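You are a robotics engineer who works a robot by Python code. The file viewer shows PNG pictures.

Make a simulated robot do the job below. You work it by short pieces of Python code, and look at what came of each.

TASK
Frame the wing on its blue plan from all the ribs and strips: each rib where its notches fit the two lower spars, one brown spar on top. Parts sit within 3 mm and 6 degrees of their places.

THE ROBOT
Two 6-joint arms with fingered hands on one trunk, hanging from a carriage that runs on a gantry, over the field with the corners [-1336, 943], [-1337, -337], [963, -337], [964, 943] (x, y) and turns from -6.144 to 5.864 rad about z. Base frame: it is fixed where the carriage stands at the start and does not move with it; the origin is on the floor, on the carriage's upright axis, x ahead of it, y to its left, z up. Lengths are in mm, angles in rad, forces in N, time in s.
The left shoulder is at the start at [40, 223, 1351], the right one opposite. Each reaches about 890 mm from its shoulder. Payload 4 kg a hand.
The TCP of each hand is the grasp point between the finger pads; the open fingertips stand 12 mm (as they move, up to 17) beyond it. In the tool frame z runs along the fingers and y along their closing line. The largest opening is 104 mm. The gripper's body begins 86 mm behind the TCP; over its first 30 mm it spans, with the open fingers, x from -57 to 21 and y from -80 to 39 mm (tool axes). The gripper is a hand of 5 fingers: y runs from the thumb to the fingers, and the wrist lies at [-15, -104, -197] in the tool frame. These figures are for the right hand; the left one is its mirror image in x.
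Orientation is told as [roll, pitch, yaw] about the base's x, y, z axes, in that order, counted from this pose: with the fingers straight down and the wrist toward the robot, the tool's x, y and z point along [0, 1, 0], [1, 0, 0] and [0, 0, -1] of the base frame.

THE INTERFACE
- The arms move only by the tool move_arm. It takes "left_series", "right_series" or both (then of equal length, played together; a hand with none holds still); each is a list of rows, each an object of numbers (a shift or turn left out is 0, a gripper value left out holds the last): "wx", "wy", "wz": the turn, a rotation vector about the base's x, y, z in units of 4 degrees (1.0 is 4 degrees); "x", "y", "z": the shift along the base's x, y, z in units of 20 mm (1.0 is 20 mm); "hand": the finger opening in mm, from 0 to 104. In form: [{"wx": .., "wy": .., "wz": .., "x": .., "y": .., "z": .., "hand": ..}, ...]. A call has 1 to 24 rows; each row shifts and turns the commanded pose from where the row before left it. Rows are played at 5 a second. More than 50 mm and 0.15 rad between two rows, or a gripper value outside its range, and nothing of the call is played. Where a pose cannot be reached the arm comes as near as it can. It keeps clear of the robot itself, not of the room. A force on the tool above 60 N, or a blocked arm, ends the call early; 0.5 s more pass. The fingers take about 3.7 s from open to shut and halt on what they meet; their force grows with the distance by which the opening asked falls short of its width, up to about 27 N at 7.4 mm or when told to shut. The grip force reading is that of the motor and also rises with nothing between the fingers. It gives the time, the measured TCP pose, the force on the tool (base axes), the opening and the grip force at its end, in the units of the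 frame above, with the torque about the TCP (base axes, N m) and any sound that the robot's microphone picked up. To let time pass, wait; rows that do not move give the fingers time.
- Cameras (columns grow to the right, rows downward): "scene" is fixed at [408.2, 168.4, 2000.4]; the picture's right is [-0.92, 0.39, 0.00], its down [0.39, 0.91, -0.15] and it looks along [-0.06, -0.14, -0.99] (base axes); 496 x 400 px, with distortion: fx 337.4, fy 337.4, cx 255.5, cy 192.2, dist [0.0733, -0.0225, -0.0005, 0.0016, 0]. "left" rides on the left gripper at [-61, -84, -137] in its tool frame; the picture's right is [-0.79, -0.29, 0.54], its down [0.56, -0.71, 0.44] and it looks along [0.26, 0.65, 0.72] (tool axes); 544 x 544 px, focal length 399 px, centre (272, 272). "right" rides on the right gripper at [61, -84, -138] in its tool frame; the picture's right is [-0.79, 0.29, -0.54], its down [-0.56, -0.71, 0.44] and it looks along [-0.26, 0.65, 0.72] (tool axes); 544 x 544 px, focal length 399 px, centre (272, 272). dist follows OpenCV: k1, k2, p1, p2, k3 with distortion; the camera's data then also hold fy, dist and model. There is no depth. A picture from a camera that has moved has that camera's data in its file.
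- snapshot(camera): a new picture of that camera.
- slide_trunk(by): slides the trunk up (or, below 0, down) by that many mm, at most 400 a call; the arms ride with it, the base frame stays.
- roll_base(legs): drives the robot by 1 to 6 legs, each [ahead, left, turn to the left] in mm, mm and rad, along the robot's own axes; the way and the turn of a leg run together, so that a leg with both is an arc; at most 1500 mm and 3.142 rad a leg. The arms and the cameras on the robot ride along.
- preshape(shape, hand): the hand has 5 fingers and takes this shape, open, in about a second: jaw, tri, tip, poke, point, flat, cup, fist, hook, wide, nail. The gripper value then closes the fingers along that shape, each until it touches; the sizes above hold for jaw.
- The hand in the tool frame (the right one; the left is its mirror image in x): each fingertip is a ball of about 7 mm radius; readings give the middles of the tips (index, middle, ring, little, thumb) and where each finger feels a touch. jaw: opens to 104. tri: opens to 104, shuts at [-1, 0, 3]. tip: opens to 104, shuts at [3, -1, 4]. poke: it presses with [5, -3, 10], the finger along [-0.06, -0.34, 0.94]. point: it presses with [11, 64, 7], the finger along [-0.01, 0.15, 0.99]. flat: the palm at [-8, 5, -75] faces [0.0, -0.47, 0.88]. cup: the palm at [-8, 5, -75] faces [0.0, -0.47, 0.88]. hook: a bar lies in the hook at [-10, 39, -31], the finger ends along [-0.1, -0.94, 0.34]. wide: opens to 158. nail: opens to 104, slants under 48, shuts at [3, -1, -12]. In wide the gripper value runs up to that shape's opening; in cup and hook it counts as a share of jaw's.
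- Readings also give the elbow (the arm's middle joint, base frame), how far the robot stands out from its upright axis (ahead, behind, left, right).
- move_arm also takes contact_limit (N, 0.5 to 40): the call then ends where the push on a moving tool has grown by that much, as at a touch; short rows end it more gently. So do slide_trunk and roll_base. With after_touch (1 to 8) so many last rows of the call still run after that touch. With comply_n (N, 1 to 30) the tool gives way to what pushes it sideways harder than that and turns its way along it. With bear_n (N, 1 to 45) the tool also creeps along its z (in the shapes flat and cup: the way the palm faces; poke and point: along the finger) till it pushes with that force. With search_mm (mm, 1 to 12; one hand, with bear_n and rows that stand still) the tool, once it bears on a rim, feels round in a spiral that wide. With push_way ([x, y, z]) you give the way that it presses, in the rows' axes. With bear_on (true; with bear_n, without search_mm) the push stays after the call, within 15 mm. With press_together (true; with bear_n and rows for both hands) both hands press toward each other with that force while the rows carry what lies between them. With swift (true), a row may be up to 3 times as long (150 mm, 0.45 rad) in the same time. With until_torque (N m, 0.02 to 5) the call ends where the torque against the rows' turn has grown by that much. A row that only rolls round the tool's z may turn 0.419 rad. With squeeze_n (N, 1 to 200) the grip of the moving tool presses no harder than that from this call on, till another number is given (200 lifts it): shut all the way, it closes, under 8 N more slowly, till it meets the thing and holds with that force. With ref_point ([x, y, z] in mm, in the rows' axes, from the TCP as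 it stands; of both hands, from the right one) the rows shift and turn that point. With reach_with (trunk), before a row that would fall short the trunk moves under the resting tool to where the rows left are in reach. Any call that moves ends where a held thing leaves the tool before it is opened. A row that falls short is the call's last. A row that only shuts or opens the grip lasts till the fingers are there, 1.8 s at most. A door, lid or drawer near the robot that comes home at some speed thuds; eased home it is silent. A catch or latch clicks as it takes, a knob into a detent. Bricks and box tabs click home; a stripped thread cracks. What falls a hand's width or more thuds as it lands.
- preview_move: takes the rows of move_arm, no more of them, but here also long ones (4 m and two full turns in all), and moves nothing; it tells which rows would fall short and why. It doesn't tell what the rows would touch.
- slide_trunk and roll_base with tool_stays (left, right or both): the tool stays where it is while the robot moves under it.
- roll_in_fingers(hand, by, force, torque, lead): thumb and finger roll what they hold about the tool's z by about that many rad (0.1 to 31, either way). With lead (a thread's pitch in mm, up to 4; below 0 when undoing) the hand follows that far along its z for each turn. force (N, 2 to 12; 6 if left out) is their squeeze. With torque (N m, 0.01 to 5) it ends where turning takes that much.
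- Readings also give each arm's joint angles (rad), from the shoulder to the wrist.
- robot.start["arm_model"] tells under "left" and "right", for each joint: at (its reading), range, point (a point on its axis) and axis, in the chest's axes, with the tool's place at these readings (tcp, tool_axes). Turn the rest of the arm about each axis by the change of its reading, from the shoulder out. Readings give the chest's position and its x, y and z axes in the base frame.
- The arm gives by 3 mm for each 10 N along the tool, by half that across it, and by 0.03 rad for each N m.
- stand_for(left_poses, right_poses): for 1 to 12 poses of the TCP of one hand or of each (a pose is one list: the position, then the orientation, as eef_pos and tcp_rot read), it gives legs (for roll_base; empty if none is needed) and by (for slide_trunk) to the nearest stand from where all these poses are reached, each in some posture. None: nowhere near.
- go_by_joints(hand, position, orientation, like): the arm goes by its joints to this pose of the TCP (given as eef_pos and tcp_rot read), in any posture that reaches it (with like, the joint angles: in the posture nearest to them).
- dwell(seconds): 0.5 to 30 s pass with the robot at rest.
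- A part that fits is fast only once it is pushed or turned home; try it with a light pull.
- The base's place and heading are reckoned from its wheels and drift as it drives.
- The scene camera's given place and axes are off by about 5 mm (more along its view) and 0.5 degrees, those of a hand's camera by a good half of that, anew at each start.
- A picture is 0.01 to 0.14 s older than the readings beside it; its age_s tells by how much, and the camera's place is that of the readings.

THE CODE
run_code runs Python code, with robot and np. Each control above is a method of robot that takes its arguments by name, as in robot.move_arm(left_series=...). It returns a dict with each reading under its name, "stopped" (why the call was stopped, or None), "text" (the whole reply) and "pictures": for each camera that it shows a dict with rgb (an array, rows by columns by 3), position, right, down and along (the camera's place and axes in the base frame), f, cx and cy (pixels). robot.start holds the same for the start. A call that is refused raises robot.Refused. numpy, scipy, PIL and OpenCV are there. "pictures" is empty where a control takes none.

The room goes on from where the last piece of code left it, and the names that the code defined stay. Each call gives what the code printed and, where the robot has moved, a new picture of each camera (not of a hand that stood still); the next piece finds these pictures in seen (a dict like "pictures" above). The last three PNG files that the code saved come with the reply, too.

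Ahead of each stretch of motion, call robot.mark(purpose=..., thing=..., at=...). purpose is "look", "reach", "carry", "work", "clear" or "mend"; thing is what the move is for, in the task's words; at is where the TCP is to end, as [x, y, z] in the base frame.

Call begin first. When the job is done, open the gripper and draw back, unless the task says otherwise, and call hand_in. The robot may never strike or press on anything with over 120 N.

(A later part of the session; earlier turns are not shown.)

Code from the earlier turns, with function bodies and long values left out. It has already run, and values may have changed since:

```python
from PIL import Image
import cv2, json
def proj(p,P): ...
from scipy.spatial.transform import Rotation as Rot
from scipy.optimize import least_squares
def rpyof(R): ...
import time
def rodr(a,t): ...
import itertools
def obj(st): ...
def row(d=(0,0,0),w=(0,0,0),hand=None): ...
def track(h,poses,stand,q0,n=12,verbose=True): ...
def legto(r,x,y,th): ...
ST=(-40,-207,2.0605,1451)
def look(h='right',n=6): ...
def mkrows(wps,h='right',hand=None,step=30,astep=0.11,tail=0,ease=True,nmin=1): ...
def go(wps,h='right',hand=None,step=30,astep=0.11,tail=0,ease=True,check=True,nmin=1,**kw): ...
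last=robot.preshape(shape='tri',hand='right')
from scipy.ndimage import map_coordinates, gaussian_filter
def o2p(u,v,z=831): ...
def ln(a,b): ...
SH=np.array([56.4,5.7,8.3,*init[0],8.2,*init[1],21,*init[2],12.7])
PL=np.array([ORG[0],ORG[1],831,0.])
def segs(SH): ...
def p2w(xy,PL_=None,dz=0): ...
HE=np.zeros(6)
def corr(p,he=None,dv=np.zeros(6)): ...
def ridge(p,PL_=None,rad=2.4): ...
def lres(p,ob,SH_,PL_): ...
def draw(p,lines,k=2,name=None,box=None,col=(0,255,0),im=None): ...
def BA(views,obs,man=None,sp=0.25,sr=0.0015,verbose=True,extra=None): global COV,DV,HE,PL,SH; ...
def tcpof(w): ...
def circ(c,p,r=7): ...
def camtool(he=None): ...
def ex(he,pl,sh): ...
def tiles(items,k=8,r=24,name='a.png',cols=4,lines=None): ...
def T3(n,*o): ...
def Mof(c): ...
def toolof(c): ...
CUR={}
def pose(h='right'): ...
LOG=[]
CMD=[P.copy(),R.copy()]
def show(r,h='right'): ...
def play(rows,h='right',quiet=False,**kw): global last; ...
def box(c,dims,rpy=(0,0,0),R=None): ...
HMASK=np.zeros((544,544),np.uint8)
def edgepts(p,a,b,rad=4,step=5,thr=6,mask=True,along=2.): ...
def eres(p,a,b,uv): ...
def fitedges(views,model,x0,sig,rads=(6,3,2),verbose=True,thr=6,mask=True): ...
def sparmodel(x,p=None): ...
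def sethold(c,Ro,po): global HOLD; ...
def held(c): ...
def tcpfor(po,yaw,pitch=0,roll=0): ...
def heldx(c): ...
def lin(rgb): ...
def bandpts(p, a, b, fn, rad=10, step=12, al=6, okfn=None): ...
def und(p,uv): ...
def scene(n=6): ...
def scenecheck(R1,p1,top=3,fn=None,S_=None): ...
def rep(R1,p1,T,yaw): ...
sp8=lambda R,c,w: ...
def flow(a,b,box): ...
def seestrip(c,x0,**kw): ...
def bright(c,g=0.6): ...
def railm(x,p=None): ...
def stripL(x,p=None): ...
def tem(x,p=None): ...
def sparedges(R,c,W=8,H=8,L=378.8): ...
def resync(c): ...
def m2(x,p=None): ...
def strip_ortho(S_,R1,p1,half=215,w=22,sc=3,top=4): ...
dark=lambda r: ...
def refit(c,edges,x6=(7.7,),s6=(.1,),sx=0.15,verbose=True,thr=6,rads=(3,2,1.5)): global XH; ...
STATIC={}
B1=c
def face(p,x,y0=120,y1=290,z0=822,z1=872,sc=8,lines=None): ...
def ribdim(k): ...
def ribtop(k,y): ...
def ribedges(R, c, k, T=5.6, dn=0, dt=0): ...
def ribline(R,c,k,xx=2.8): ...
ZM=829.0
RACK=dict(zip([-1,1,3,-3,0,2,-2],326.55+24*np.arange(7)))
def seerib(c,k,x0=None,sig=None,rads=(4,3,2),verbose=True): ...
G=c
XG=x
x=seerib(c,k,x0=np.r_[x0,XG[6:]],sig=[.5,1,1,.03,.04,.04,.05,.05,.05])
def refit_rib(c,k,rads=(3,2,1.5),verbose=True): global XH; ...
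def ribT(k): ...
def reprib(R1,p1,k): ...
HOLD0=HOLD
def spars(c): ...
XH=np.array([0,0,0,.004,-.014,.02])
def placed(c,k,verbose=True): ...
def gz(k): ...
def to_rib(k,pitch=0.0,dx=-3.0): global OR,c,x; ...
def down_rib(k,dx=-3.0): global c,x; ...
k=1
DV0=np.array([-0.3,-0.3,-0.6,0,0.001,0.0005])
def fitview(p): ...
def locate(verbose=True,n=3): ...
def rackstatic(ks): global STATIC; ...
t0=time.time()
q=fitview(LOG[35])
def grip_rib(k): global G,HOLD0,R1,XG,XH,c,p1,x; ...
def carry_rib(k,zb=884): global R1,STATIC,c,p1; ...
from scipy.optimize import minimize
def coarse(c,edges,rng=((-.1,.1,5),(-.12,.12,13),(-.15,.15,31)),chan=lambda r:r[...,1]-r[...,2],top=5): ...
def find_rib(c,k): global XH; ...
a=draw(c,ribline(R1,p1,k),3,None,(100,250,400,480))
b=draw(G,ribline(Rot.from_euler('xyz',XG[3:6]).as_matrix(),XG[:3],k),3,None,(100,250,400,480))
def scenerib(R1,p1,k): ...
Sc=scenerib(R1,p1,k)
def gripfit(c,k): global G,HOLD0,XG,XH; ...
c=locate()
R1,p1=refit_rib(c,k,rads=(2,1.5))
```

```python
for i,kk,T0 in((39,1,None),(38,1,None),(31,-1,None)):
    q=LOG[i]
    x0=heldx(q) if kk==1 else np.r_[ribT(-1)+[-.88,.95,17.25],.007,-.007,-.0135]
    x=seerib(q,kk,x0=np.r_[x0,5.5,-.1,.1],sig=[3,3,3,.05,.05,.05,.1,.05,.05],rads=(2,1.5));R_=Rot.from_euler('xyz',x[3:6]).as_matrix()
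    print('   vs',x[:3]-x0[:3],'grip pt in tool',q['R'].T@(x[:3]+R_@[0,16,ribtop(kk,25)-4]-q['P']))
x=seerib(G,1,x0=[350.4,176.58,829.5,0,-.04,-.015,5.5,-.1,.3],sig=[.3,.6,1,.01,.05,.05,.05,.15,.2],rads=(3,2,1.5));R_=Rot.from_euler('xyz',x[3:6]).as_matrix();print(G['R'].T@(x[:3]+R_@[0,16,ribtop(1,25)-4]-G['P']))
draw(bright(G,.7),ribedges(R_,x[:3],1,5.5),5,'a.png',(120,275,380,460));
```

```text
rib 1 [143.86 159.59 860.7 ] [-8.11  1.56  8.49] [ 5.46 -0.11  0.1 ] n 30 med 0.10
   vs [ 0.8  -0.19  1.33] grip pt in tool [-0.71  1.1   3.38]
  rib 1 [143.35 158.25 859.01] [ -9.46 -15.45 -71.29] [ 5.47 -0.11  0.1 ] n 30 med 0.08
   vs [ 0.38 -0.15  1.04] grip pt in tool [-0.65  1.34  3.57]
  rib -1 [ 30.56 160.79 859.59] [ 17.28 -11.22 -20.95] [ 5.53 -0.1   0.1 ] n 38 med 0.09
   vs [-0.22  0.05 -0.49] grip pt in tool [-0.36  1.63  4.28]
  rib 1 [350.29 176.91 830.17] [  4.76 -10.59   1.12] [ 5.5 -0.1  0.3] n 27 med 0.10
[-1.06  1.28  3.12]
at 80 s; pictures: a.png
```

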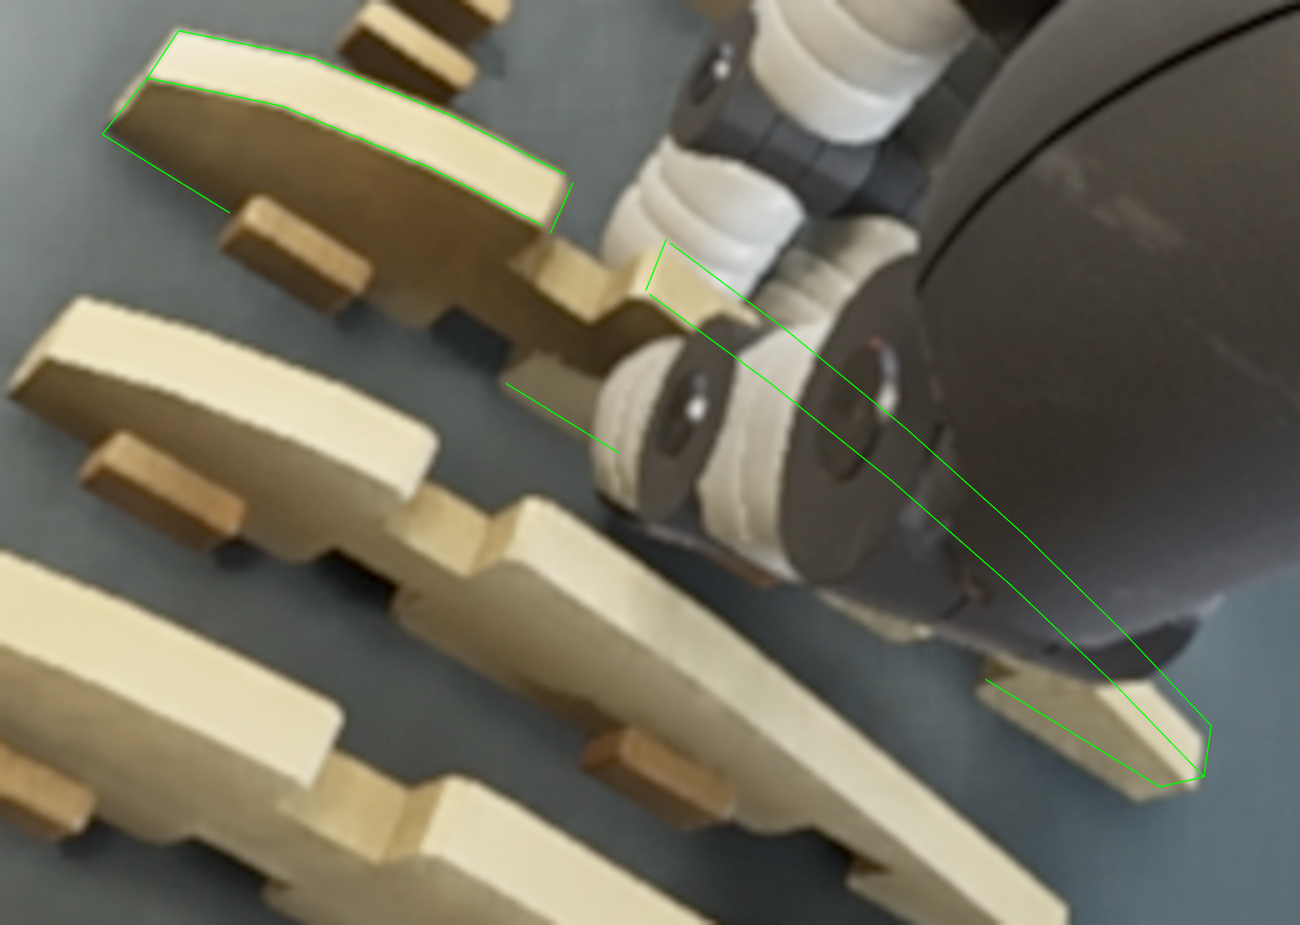

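```python
def gripfit(c,k,xr):
    # nominal seat from the rib's place in the rack just before closing
    global G,XG,HOLD0,XH,HOLD
    G=c;XG=np.r_[np.zeros(6),5.5,-.1,.1];Ro=c['R'].T@np.eye(3);po=c['R'].T@(np.array([c['P'][0],xr[1]+.1,ZM+.5])-c['P'])
    po[1]+=1.3-(po+Ro@[0,16,ribtop(k,25)-4])[1];HOLD=HOLD0=(Ro,po);XH=np.zeros(6)
def refit_rib(c,k,rads=(3,2,1.5),verbose=True):
    global XH
    Ro,po=c['R']@HOLD0[0],c['P']+c['R']@HOLD0[1];g=c['P']+c['R']@[-1,1.3,3.5]
    def ps(x):
        D=Rot.from_rotvec(c['R']@x[3:6]).as_matrix();return D@Ro,g+c['R']@x[:3]+D@(po-g)
    m=lambda x,p:ribedges(*ps(x),k,*XG[6:])
    x=fitedges([c],m,np.r_[0,0,0,XH[3:6]],[.7,.25,.8,.03,.02,.03],rads=rads,verbose=False)
    R1,p1=ps(x);sethold(c,R1,p1);XH=x[:6]
    e=np.concatenate([eres(c,a,b,edgepts(c,a,b,2)) for a,b in m(x,c)])
    if verbose:print('  in-hand',x[:3],x[3:6]*1e3,'n',len(e),'med %.2f'%np.median(np.abs(e)))
    c['fit']=(len(e),np.median(np.abs(e)))
    return R1,p1
def ribT(k):return p2w([55*k,0.25])[0]
def ins_rib(k,zend=-0.3):
    global c
    go([tcpfor(ribT(k)+[0,0,14],PL[3]),tcpfor(ribT(k)+[0,0,9.8],PL[3])],step=2.6,ease=False,tail=2,quiet=True)
    c=locate();R1,p1=held(c);reprib(R1,p1,k)
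    e=p1+R1@[0,8,0]-ribT(k)-[0,8,0];assert np.abs(e[:2]).max()<1.6 and e[2]>8.3
    play([row((-0.9*e[0],-0.9*e[1],-0.5))]+[row((0,0,-(e[2]-.5-zend)/4))]*4+[row(),row()],contact_limit=5)
    c=locate();reprib(*held(c),k)
    if last['stopped']:resync(c)
    draw(c,ribline(rodr([0,0,1],PL[3]),ribT(k),k),3,'a.png',(100,250,400,480))
gripfit(G,k,[350.5,176.55]);R1,p1=find_rib(c,k);reprib(R1,p1,k)
assert c['fit'][1]<0.2
ins_rib(k)
```

```text
in-hand [ 0.16 -0.01 -0.13] [33.03  4.57 67.02] n 29 med 0.11
  off [ 2.02 -0.19 17.5 ] rpy [-7.24 -0.93  7.54] | front clip [ 2.22 -0.19 17.7 ] rear clip [ 1.75 -0.19 17.24] black [ 1.58 -0.19 17.08]
view 40 (193, 202) dv [ 0.01  0.46 -0.9 ] TCP [143.27 175.55 876.56] [-0.01, -0.035, -3.074] cmd- [-1.5   0.42 -1.52]
  off [ 0.03  0.48 10.62] rpy [ 3.17  3.44 -2.03] | front clip [-0.02  0.48 10.54] rear clip [ 0.11  0.48 10.74] black [ 0.15  0.48 10.81]
t 82.7 stop None P [140.8, 175.8, 865.5] [-0.011, -0.036, -3.074] F [-0.4, -1.0, 4.3] T [-0.01, -0.01, 0.0] open 0.0 grip 10.9
    ['left_mean force: [-0.08, 0.17, -0.03]', 'right_mean force: [0.56, -0.86, 4.33]', 'right_touch: [[7.3, 2.6, 3.2], [-10.1, 2.1, 4.2], -, -, [-0.6, -1.8, 2.5]]']
view 41 (176, 183) dv [-0.32 -1.    0.42] TCP [142.4  175.09 865.76] [-0.011, -0.036, -3.074] cmd- [-0.67  0.44 -1.67]
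  off [-0.86  0.04 -0.19] rpy [ 3.92  4.28 -1.96] | front clip [-0.91  0.04 -0.29] rear clip [-0.79  0.04 -0.04] black [-0.74  0.04  0.04]
at 83 s; pictures: scene, right, a.png
```

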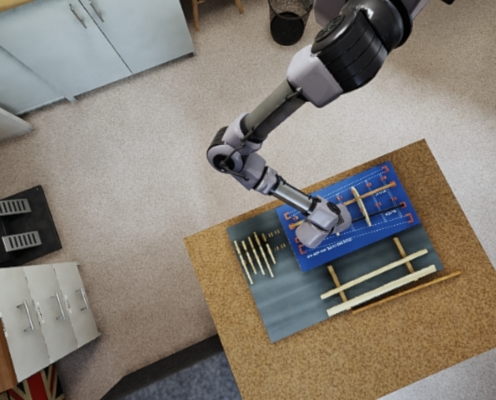

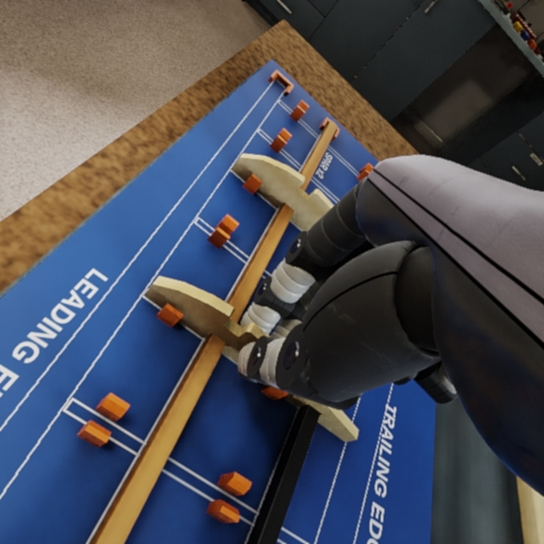

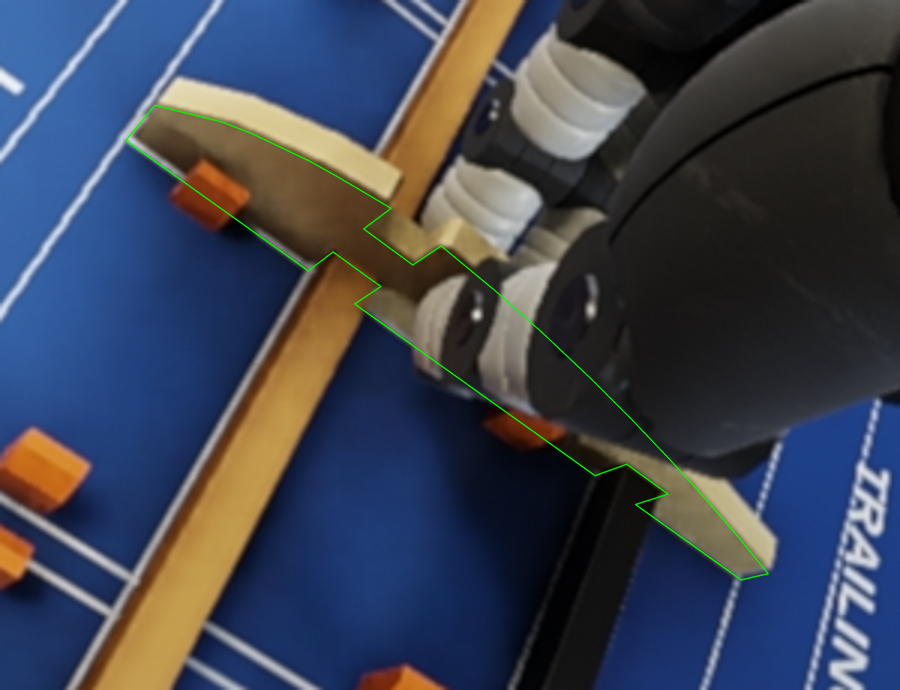

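```python
def release_rib(k):
    global c
    P,R=pose();robot.mark(purpose='clear',thing='rib',at=(P+[0,0,34]).tolist())
    play([row((0,0,0.8),hand=13),row(hand=13)],quiet=True)
    play([row((0,0,5)),row((0,0,13)),row((3,0,17))],quiet=True)
    c=locate();placed(c,k)
    draw(c,ribline(rodr([0,0,1],PL[3]),ribT(k),k),3,'b.png',(80,270,380,500))
release_rib(k)
k=3;rackstatic([3,-3,0]);to_rib(k,0.04,dx=-3.4);rackstatic([0,2]);down_rib(k,dx=-3.4);seerib(c,-3);
```

```text
view 42 (196, 200) dv [ 0.97  0.2  -0.2 ] TCP [144.36 174.45 900.86] [-0.011, -0.035, -3.074] cmd- [ 0.37  1.08 -0.97]
  placed 1 [-0.12 -0.05  0.73] [  2.37 -12.36   0.23]
[0.31 0.29 0.14 0.16 0.22]
t 88.2 stop None P [369.4, 190.8, 873.1] [0.005, 0.036, -3.14] F [-0.8, 0.1, 1.2] T [0.0, 0.0, -0.01] open 11.8 grip 0.3
    ['left_mean force: [0.38, 0.2, -0.03]', 'right_mean force: [0.16, -0.02, -0.56]']
view 43 (279, 294) dv [-0.68 -0.55 -2.18] TCP [372.01 191.15 873.83] [0.005, 0.035, -3.141] cmd- [-0.49  1.63 -0.8 ]
  rib 3 [374.5  176.67 829.  ] [ 0.   -6.45 10.49] [ 5.53 -0.04  0.  ] n 33 med 0.21
t 89.9 stop None P [370.2, 193.3, 848.8] [-0.003, 0.041, -3.14] F [-0.3, -1.1, 0.1] T [0.0, 0.01, -0.01] open 11.8 grip 0.2
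view 44 (203, 226) dv [-0.46 -0.05 -0.53] TCP [371.39 192.74 849.68] [-0.004, 0.04, -3.141] cmd- [-0.78  0.76 -1.3 ]
  rib 3 [373.49 176.5  829.  ] [ 0.   25.57 30.85] [ 5.47 -0.17  0.  ] n 30 med 0.11
  rib -3 [398.06 176.53 829.  ] [  0.01 106.23  -0.04] [5.44 0.01 0.85] n 69 med 0.18
at 90 s; pictures: scene, right, b.png
```

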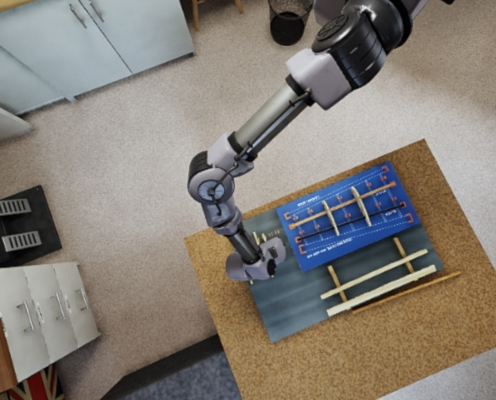

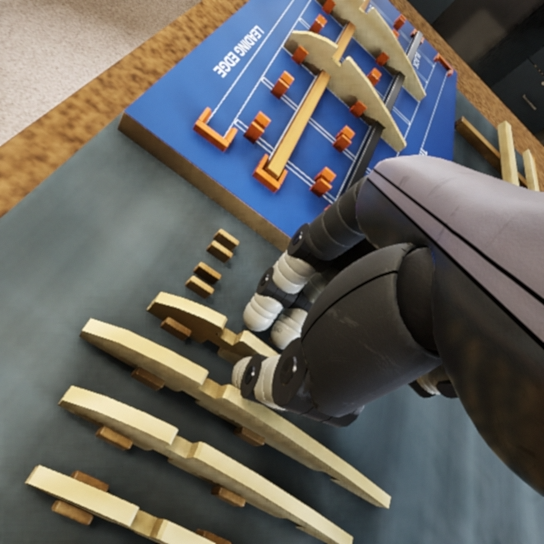

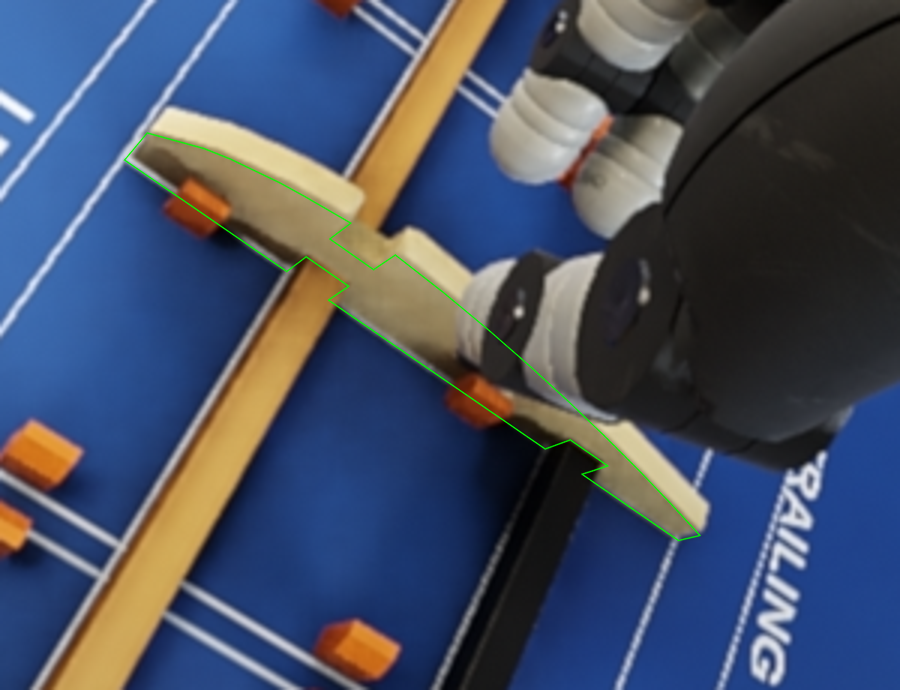

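```python
def grip_rib(k):
    global c,x
    xr=x.copy();d=RACK[k]+0.7-c['P'][0]
    play([row((d*.2,0,0),hand=0),row((d*.4,0,0),hand=0),row((d*.4,0,0),hand=0),row(hand=0),row(hand=0)],squeeze_n=10)
    assert last['right_finger_force']>7 and all(last['right_touch'][i] for i in(0,1,4))
    c=locate();gripfit(c,k,xr)
    P,R=pose();robot.mark(purpose='carry',thing='rib',at=tcpfor(ribT(k),PL[3])[:3].tolist())
    go([P+[-0.3,0,14],P+[-4,0,42]],step=10,ease=False,quiet=True)
    c=locate(False);find_rib(c,k)
def carry_rib(k,zb=884):
    global c,R1,p1,STATIC
    t=tcpfor(ribT(k)+[0,0,16.5],PL[3]);P,R=pose();zt=zb+HOLD[1][2]
    W=[np.r_[P[0]-35,P[1]+6,zt,t[3:]],np.r_[t[0]+20,t[1]+2,zt,t[3:]],np.r_[t[0]+2,t[1],max(zt-14,t[2]+5),t[3:]],t]
    m=track('right',[np.r_[P,rpyof(R)]]+W,ST,last['right_joint angles'],verbose=False);print(m);assert m.min()>0.06
    go(W,step=26,tail=2,quiet=True);STATIC={}
    c=locate();R1,p1=find_rib(c,k);reprib(R1,p1,k)
    draw(c,ribline(R1,p1,k),3,'a.png',(100,250,400,480))
grip_rib(k);carry_rib(k,zb=872)
```

```text
t 91.5 stop None P [373.6, 193.7, 850.5] [-0.005, 0.038, -3.141] F [-1.5, -0.4, 0.2] T [0.06, 0.03, 0.04] open 0.0 grip 9.7
    ['left_mean force: [-0.1, -0.12, 0.0]', 'right_mean force: [-0.99, -0.32, 0.18]', 'right_touch: [[5.6, 2.5, 3.6], [-10.2, 3.6, 4.1], -, -, [0.1, -2.5, 2.6]]']
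view 45 (214, 233) dv [-0.01 -0.35 -0.88] TCP [374.52 192.62 850.58] [-0.005, 0.04, -3.14] cmd- [-0.05  0.88 -2.19]
  in-hand [ 0.13  0.14 -0.35] [82.19 44.7  13.01] n 26 med 0.28
[0.2  0.2  0.17 0.17 0.18]
view 47 (169, 169) dv [ 0.07  0.11 -0.61] TCP [252.41 175.65 879.72] [-0.05, -0.041, -3.127] cmd- [-0.31 -0.25 -1.31]
  in-hand [ 0.05  0.19 -0.58] [63.11 44.21 17.41] n 27 med 0.18
  off [-1.24 -0.   16.5 ] rpy [ 0.75 17.49 -4.93] | front clip [-1.37  0.   16.48] rear clip [-1.09 -0.   16.52] black [-0.99 -0.   16.54]
at 95 s; pictures: scene, right, a.png
```

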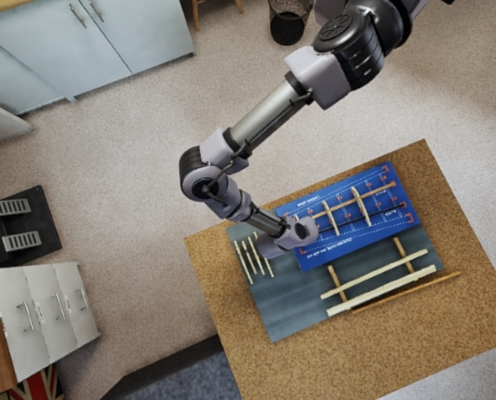

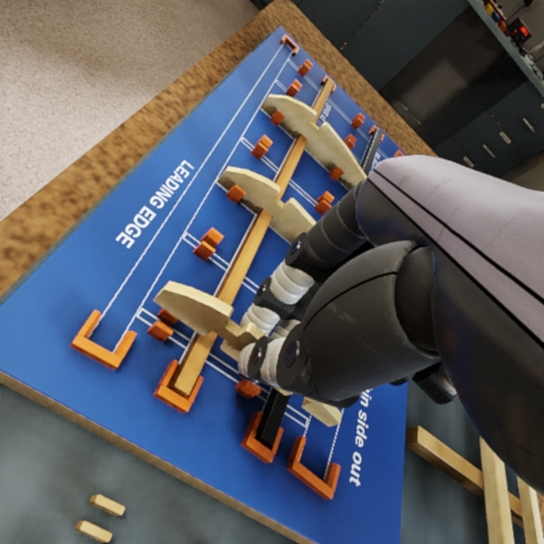

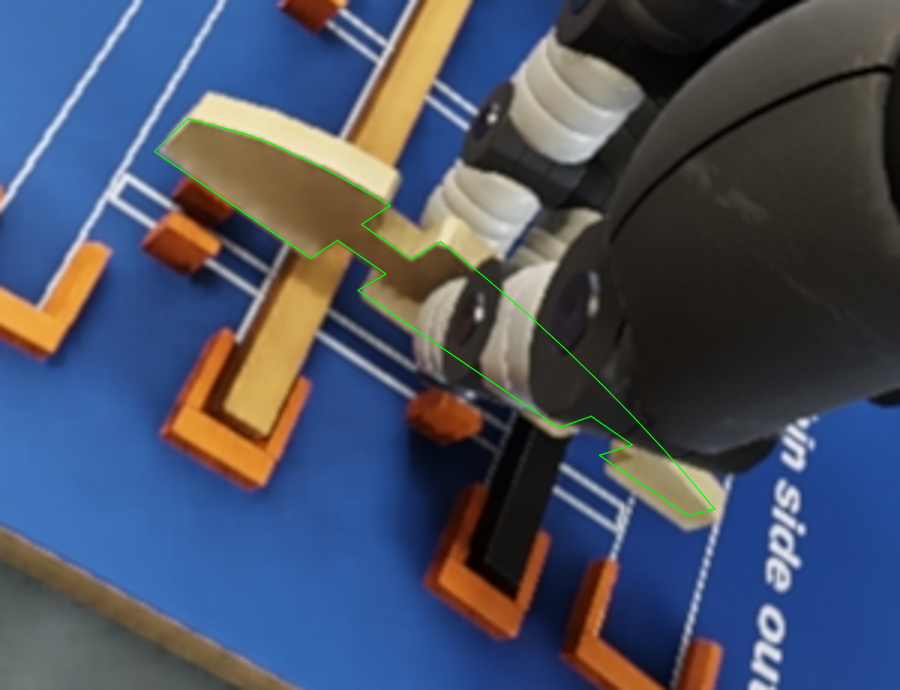

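```python
HMASK_OPEN=HMASK.copy()
HMASK_SHUT=np.zeros((544,544),np.uint8)
cv2.fillPoly(HMASK_SHUT,[np.array([(560,190),(420,152),(383,157),(300,225),(262,275),(240,318),(252,335),(236,348),(236,374),(260,385),(285,395),(312,401),(335,410),(358,406),(364,396),(410,383),(424,397),(453,406),(477,447),(560,520)],np.int32)],1)
HMASK=HMASK_SHUT
R1,p1=find_rib(c,k);reprib(R1,p1,k)
q=dict(c);q['rgb']=c['rgb'].copy();q['rgb'][HMASK>0,0]//=2
draw(q,ribline(R1,p1,k)+ribedges(R1,p1,k,5.5),5,'a.png',(140,270,370,440));
```

```text
in-hand [-0.08 -0.24 -0.42] [93.92 21.47 47.46] n 43 med 0.34
  off [-0.81  0.56 15.94] rpy [ 23.96 -11.9  -35.96] | front clip [-1.77  0.58 15.29] rear clip [ 0.29  0.53 16.68] black [ 0.99  0.51 17.14]
at 95 s; pictures: a.png
```

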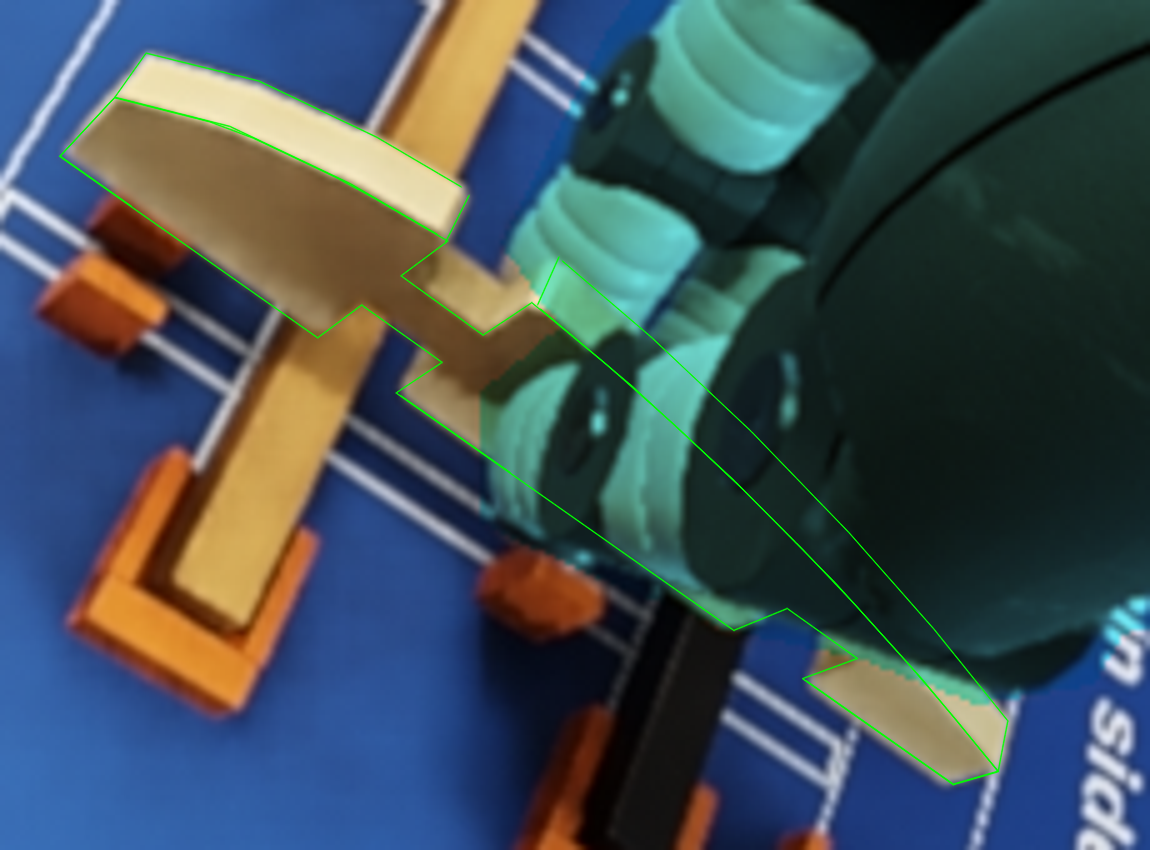

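```python
for i in range(3):R1,p1=refit_rib(c,k,rads=(2,1.5))
reprib(R1,p1,k)
print([(i,eres(c,a,b,edgepts(c,a,b,1.5)).round(1).tolist()) for i,(a,b) in enumerate(ribedges(R1,p1,k,*XG[6:])) if len(edgepts(c,a,b,1.5))])
```

```text
in-hand [-0.08 -0.23 -0.39] [94.88 23.   46.93] n 43 med 0.32
  in-hand [-0.08 -0.23 -0.39] [95.07 23.08 46.87] n 43 med 0.32
  in-hand [-0.08 -0.23 -0.39] [95.11 23.09 46.86] n 43 med 0.32
  off [-0.79  0.53 15.93] rpy [ 22.37 -13.14 -35.4 ] | front clip [-1.73  0.56 15.33] rear clip [ 0.3   0.51 16.62] black [ 0.98  0.49 17.06]
[(0, [0.2, 0.3, 0.4]), (1, [0.4, 0.3, 0.2]), (2, [-0.3, -0.4, -0.4]), (7, [0.0, 0.1]), (8, [0.1, 0.2, 0.4]), (9, [0.4, 0.2, 0.0]), (10, [-0.3, -0.3, -0.3]), (16, [-0.7, -0.7, -0.7]), (17, [0.2, 0.2]), (18, [1.0, 1.1, 1.1]), (19, [-0.6, -0.9, -1.0]), (20, [-0.4, -0.1, 0.1]), (21, [-0.1, -0.2, -0.5]), (22, [0.8, 0.8, 0.9]), (23, [0.2, 0.1, 0.2])]
at 95 s; pictures: none, as the robot has not moved
```

```python
x0=heldx(c);outs=[]
rs=np.random.RandomState(0)
for i in range(12):
    d=rs.randn(6)*[.3,.6,.6,.01,.02,.006]
    x=seerib(c,k,x0=np.r_[x0+d,5.5,-.1,.1],sig=[1,2,2,.05,.05,.05,.05,.05,.05],rads=(3,2,1.5),verbose=False);R_=Rot.from_euler('xyz',x[3:6]).as_matrix()
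    e=np.concatenate([eres(c,a,b,edgepts(c,a,b,2)) for a,b in ribedges(R_,x[:3],k,*x[6:])])
    outs.append((np.exp(-e*e/.3).sum(),x,c['R'].T@(x[:3]+R_@[0,16,ribtop(k,25)-4]-c['P'])))
outs.sort(key=lambda o:-o[0])
for s,x,g in outs[:6]:print('%.1f'%s,x[:3]-ribT(k),x[3:6]*1e3,g)
x=outs[0][1];R_=Rot.from_euler('xyz',x[3:6]).as_matrix()
Image.fromarray(np.hstack([draw(c,[],8,None,(145,272,255,372)),draw(c,ribedges(R_,x[:3],k,5.5),8,None,(145,272,255,372))])).save('a.png')
xb=seerib(B1,3);print([(i,eres(B1,a,b,edgepts(B1,a,b,1.5)).mean().round(1)) for i,(a,b) in enumerate(ribedges(Rot.from_euler('xyz',xb[3:6]).as_matrix(),xb[:3],3,*xb[6:])) if len(edgepts(B1,a,b,1.5))])
```

```text
27.4 [-0.3   0.4  16.67] [ 23.63  -0.67 -45.11] [0.12 0.23 3.27]
27.2 [-0.35  0.44 16.57] [ 24.4  -3.1 -45.4] [0.1  0.3  3.36]
26.7 [-0.97  0.97 15.53] [ 31.9  -14.69 -49.26] [-0.27  1.02  4.34]
26.6 [-0.3   0.3  16.72] [ 20.23  -5.59 -36.  ] [0.15 0.45 3.28]
26.4 [-0.39  0.37 16.57] [ 21.27  -7.13 -36.64] [0.11 0.55 3.42]
26.4 [-0.37  0.33 16.62] [ 20.25  -6.73 -35.21] [0.13 0.55 3.39]
  rib 3 [374.51 176.55 829.  ] [ 0.   -1.01 -0.77] [ 5.47 -0.19 -0.1 ] n 68 med 0.17
[(0, np.float64(0.3)), (1, np.float64(0.1)), (2, np.float64(-0.2)), (3, np.float64(-0.2)), (4, np.float64(-0.2)), (5, np.float64(0.2)), (6, np.float64(0.2)), (7, np.float64(0.0)), (8, np.float64(0.3)), (9, np.float64(0.1)), (10, np.float64(-0.1)), (11, np.float64(-0.1)), (12, np.float64(-0.2)), (13, np.float64(0.2)), (14, np.float64(0.2)), (15, np.float64(-0.1)), (16, np.float64(-0.9)), (17, np.float64(-0.1)), (18, np.float64(0.2)), (19, np.float64(0.7)), (20, np.float64(-0.4)), (21, np.float64(-1.4)), (22, np.float64(0.0)), (23, np.float64(-0.0))]
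at 95 s; pictures: a.png
```

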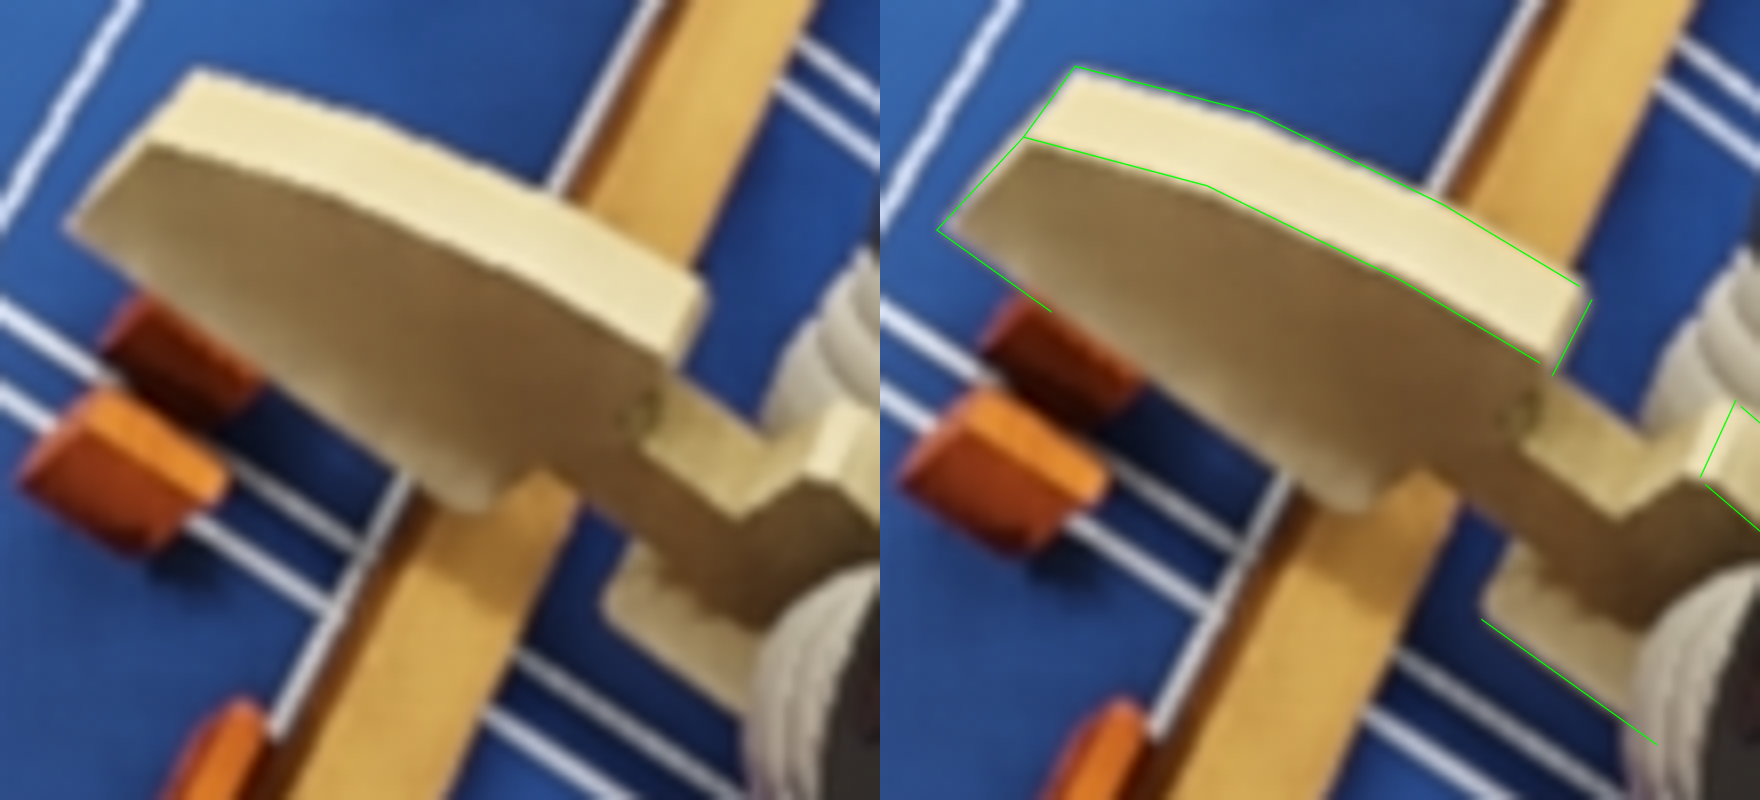

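```python
def ins_rib(k,zend=-0.3):
    global c
    go([tcpfor(ribT(k)+[0,0,14.5],PL[3]),tcpfor(ribT(k)+[0,0,9.8],PL[3])],step=2.6,astep=0.025,ease=False,tail=2,quiet=True)
    c=locate();R1,p1=held(c);reprib(R1,p1,k)
    e=p1+R1@[0,8,0]-ribT(k)-[0,8,0];assert np.abs(e[:2]).max()<1.8 and e[2]>8.3
    play([row((-0.9*e[0],-0.9*e[1],-0.5))]+[row((0,0,-(e[2]-.5-zend)/4))]*4+[row(),row()],contact_limit=5)
    c=locate();reprib(*held(c),k)
    if last['stopped']:resync(c)
    draw(c,ribline(rodr([0,0,1],PL[3]),ribT(k),k),3,'a.png',(100,250,400,480))
ins_rib(k,0.3)
```

```text
view 48 (157, 157) dv [-0.52  0.33 -1.53] TCP [252.77 175.32 873.66] [-0.024, -0.053, -3.091] cmd- [-0.15  0.06 -1.75]
  off [-0.09 -0.4  10.3 ] rpy [-4.13 -1.87  2.43] | front clip [-0.02 -0.4  10.41] rear clip [-0.16 -0.4  10.17] black [-0.21 -0.4  10.09]
t 97.8 stop stopped in row 7 (right hand): the force on the tool changed by as much as was asked; the commanded pose now lies on the row's line, as far along as the tool got P [251.6, 176.4, 865.4] [-0.027, -0.053, -3.089] F [0.1, -0.9, 0.9] T [0.05, 0.0, 0.0] open 0.0 grip 9.9
    ['left_mean force: [0.21, 0.0, 0.43]', 'right_mean force: [-0.75, -0.41, 5.23]', 'right_touch: [[5.3, 3.3, 4.2], [-9.6, 2.9, 5.4], -, -, [-0.5, -1.7, 3.5]]', "stopped in row 7 (right hand): the force on the tool changed by as much as was asked; the commanded pose now lies on the row's line, as far along as the tool got"]
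view 49 (152, 152) dv [-0.71  0.23 -0.88] TCP [253.24 175.25 865.19] [-0.024, -0.054, -3.09] cmd- [-0.53  0.48 -3.25]
  off [ 0.38 -0.46  1.83] rpy [-3.83 -1.45  2.96] | front clip [ 0.46 -0.46  1.93] rear clip [ 0.29 -0.46  1.71] black [ 0.24 -0.46  1.64]
at 98 s; pictures: scene, right, a.png
```

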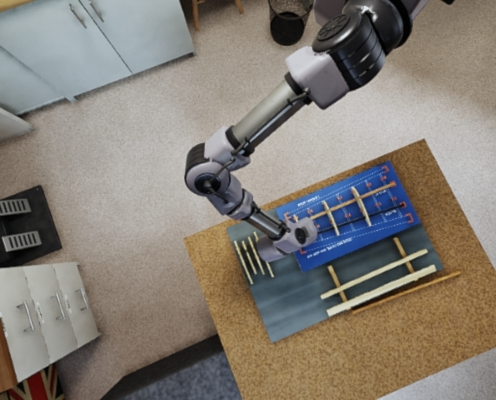

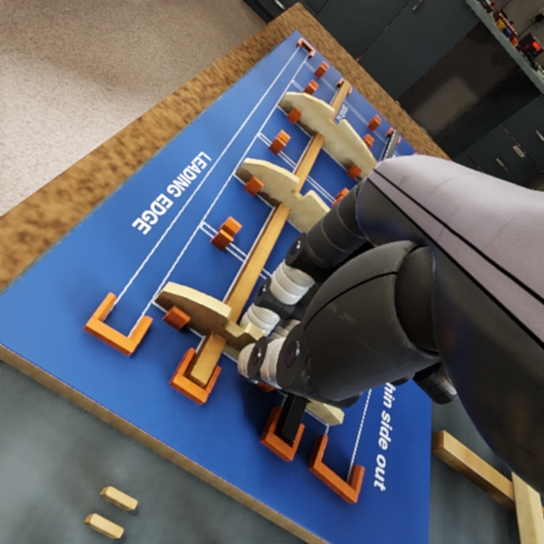

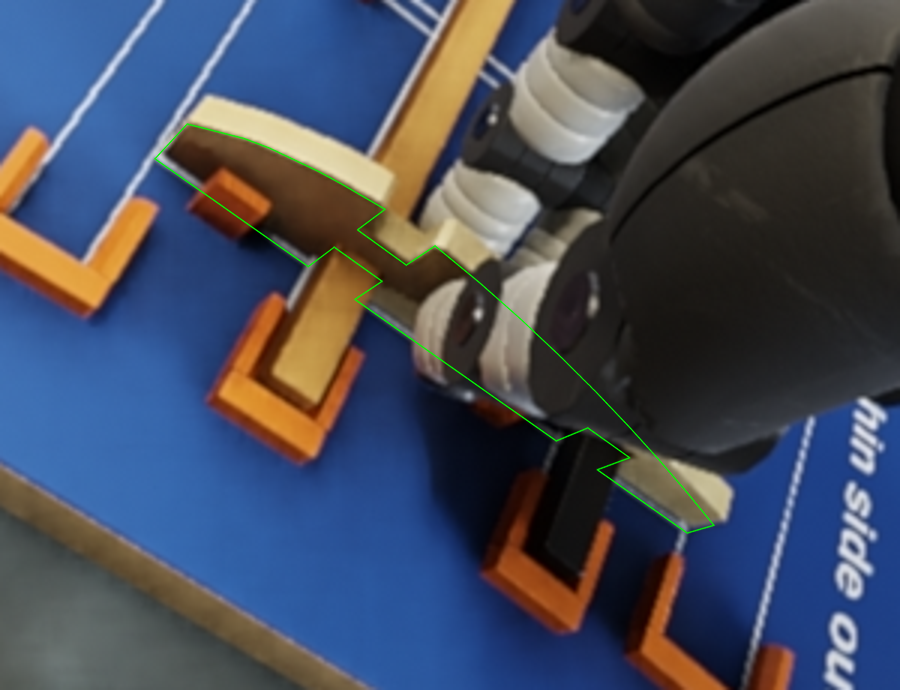

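```python
HMASK=HMASK_OPEN
release_rib(k);placed(c,1);placed(c,-1);
```

```text
view 50 (154, 154) dv [-0.97 -0.15 -0.73] TCP [255.03 174.86 901.33] [-0.025, -0.052, -3.09] cmd- [ 1.2   0.4  -0.34]
  placed 3 [-0.11 -0.33  0.66] [  3.51 -11.62   0.64]
  placed 1 [-0.08 -0.32  0.81] [ 8.4  -2.42  1.74]
  placed -1 [-0.06 -0.62  0.98] [5.61 8.37 0.14]
at 100 s; pictures: scene, right, b.png
```

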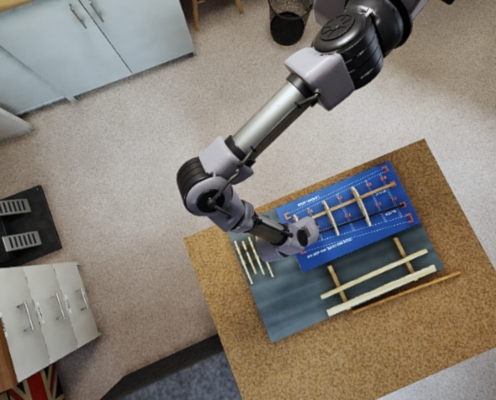

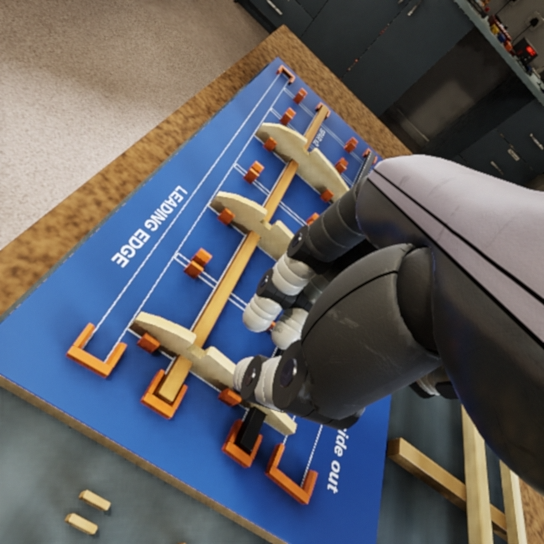

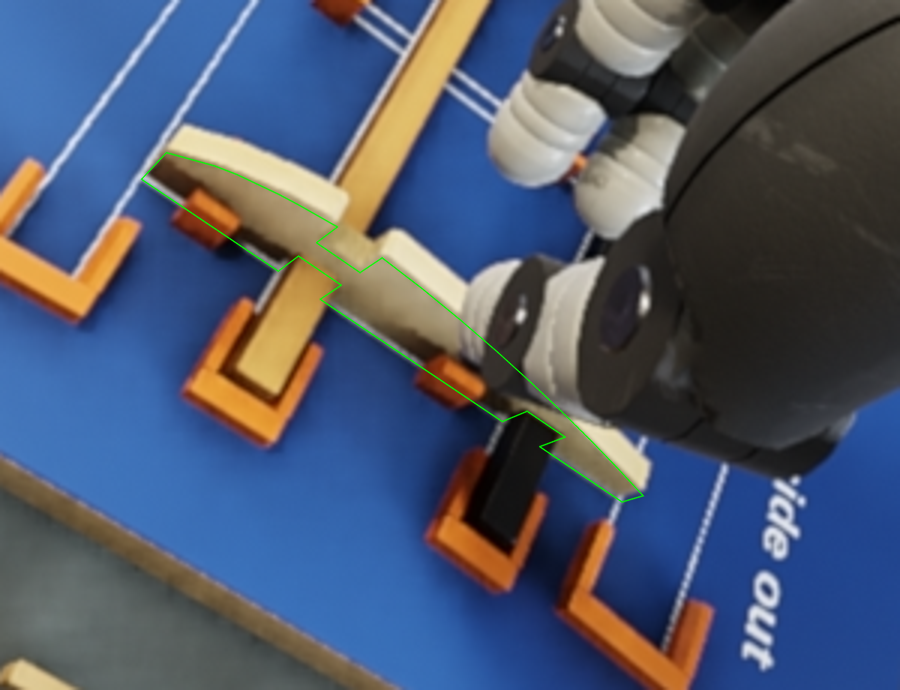

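```python
k=-3;rackstatic([0,2]);to_rib(k,0.0,dx=-2.8);down_rib(k,dx=-2.8)
assert not last['stopped'] and abs(c['P'][2]-gz(k))<1.5
```

```text
[0.17 0.13 0.13 0.19 0.23]
t 102.5 stop None P [395.5, 191.0, 871.9] [0.004, 0.0, -3.136] F [-0.6, -0.3, 0.4] T [0.02, 0.0, -0.03] open 12.6 grip 0.0
    ['left_mean force: [0.08, -0.1, 0.03]', 'right_mean force: [0.3, -0.2, -0.29]']
view 51 (249, 259) dv [-1.26 -0.13  0.2 ] TCP [397.18 191.37 871.79] [0.004, -0.002, -3.137] cmd- [-0.23  0.73  1.87]
  rib -3 [397.94 176.46 829.  ] [ 0.   -3.78  1.61] [5.56 0.09 0.23] n 48 med 0.16
t 103.8 stop None P [394.5, 193.1, 857.2] [0.002, 0.0, 3.138] F [0.3, -0.1, 0.2] T [0.0, -0.04, 0.04] open 12.6 grip 0.1
view 52 (224, 244) dv [ 0.16 -0.53 -0.39] TCP [394.63 191.81 858.16] [0.003, -0.002, 3.138] cmd- [0.29 0.58 1.09]
  rib -3 [397.95 176.23 829.  ] [ 0.01 -1.89  2.31] [5.54 0.33 0.43] n 48 med 0.22
at 104 s; pictures: scene, right
```

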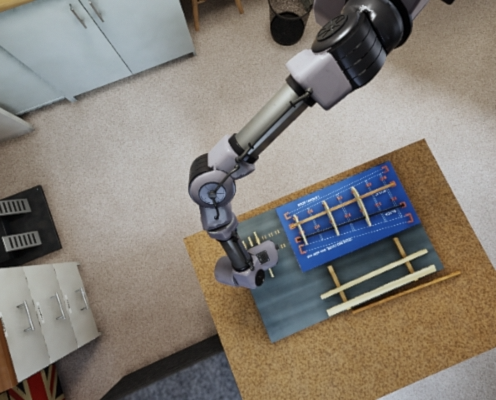

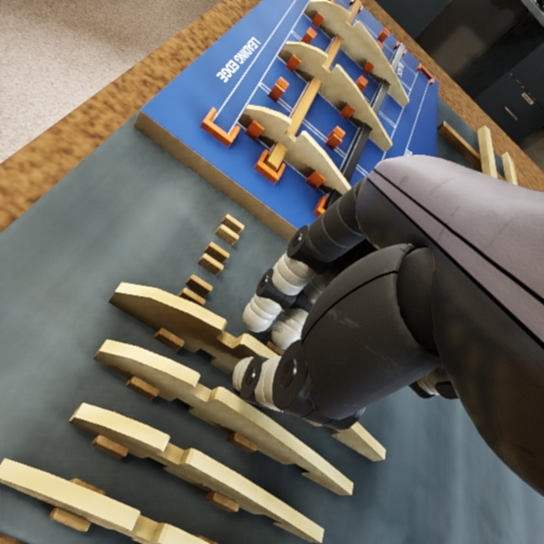

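```python
def grip_rib(k):
    global c,x,HMASK
    xr=x.copy();d=min(xr[0]+.3,RACK[k])+0.6-c['P'][0]
    play([row((d*.2,0,0),hand=0),row((d*.4,0,0),hand=0),row((d*.4,0,0),hand=0),row(hand=0),row(hand=0)],squeeze_n=10)
    assert last['right_finger_force']>7 and all(last['right_touch'][i] for i in(0,1,4))
    HMASK=HMASK_SHUT;c=locate();gripfit(c,k,xr)
    P,R=pose();robot.mark(purpose='carry',thing='rib',at=tcpfor(ribT(k),PL[3])[:3].tolist())
    go([P+[-0.3,0,14],P+[-4,0,42]],step=10,ease=False,quiet=True)
    c=locate(False);find_rib(c,k)
def carry_rib(k,zb=884):
    global c,R1,p1,STATIC
    t=tcpfor(ribT(k)+[0,0,16.5],PL[3]);P,R=pose();zt=zb+HOLD[1][2]
    W=[np.r_[P[0]-40,P[1]+14,zt,t[3:]],np.r_[(P[0]+t[0])/2,208,zt,t[3:]],np.r_[t[0]+20,t[1]+4,zt,t[3:]],np.r_[t[0]+2,t[1],max(zt-12,t[2]+5),t[3:]],t]
    m=track('right',[np.r_[P,rpyof(R)]]+W,ST,last['right_joint angles'],verbose=False);print(m);assert m.min()>0.06
    go(W,step=26,tail=2,quiet=True);STATIC={}
    c=locate();R1,p1=find_rib(c,k);reprib(R1,p1,k)
    draw(c,ribline(R1,p1,k),3,'a.png',(100,250,400,480))
grip_rib(k);carry_rib(k,zb=883)
```

```text
t 105.8 stop None P [397.2, 191.6, 858.5] [0.002, -0.002, 3.14] F [-1.7, -0.5, 0.4] T [-0.01, 0.03, 0.0] open 0.6 grip 10.2
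    ['left_mean force: [0.3, -0.15, 0.52]', 'right_mean force: [-1.15, -0.18, 0.18]', 'right_touch: [[5.5, 2.2, 3.9], [-10.0, 1.9, 4.1], -, -, [0.1, -3.6, 2.5]]']
view 53 (232, 254) dv [ 0.13  0.98 -0.5 ] TCP [398.51 192.09 858.03] [0.003, -0.003, 3.138] cmd- [0.63 0.3  1.22]
  in-hand [-0.27  0.01  0.08] [ 74.6  -49.17   1.37] n 45 med 0.32
[0.2  0.2  0.2  0.32 0.38 0.37]
view 55 (84, 106) dv [ 0.55  0.8  -0.11] TCP [-77.62 177.14 889.68] [0.056, -0.085, 3.137] cmd- [ 0.94 -0.44  0.09]
  in-hand [ 0.66 -0.04  0.2 ] [  73.29 -125.41   30.35] n 36 med 0.89
  off [-1.54  2.36 17.11] rpy [ 70.95   8.   -30.99] | front clip [-2.39  2.45 15.19] rear clip [-0.06  2.22 20.45] black [ 0.84  2.13 22.48]
at 112 s; pictures: scene, right, a.png
```

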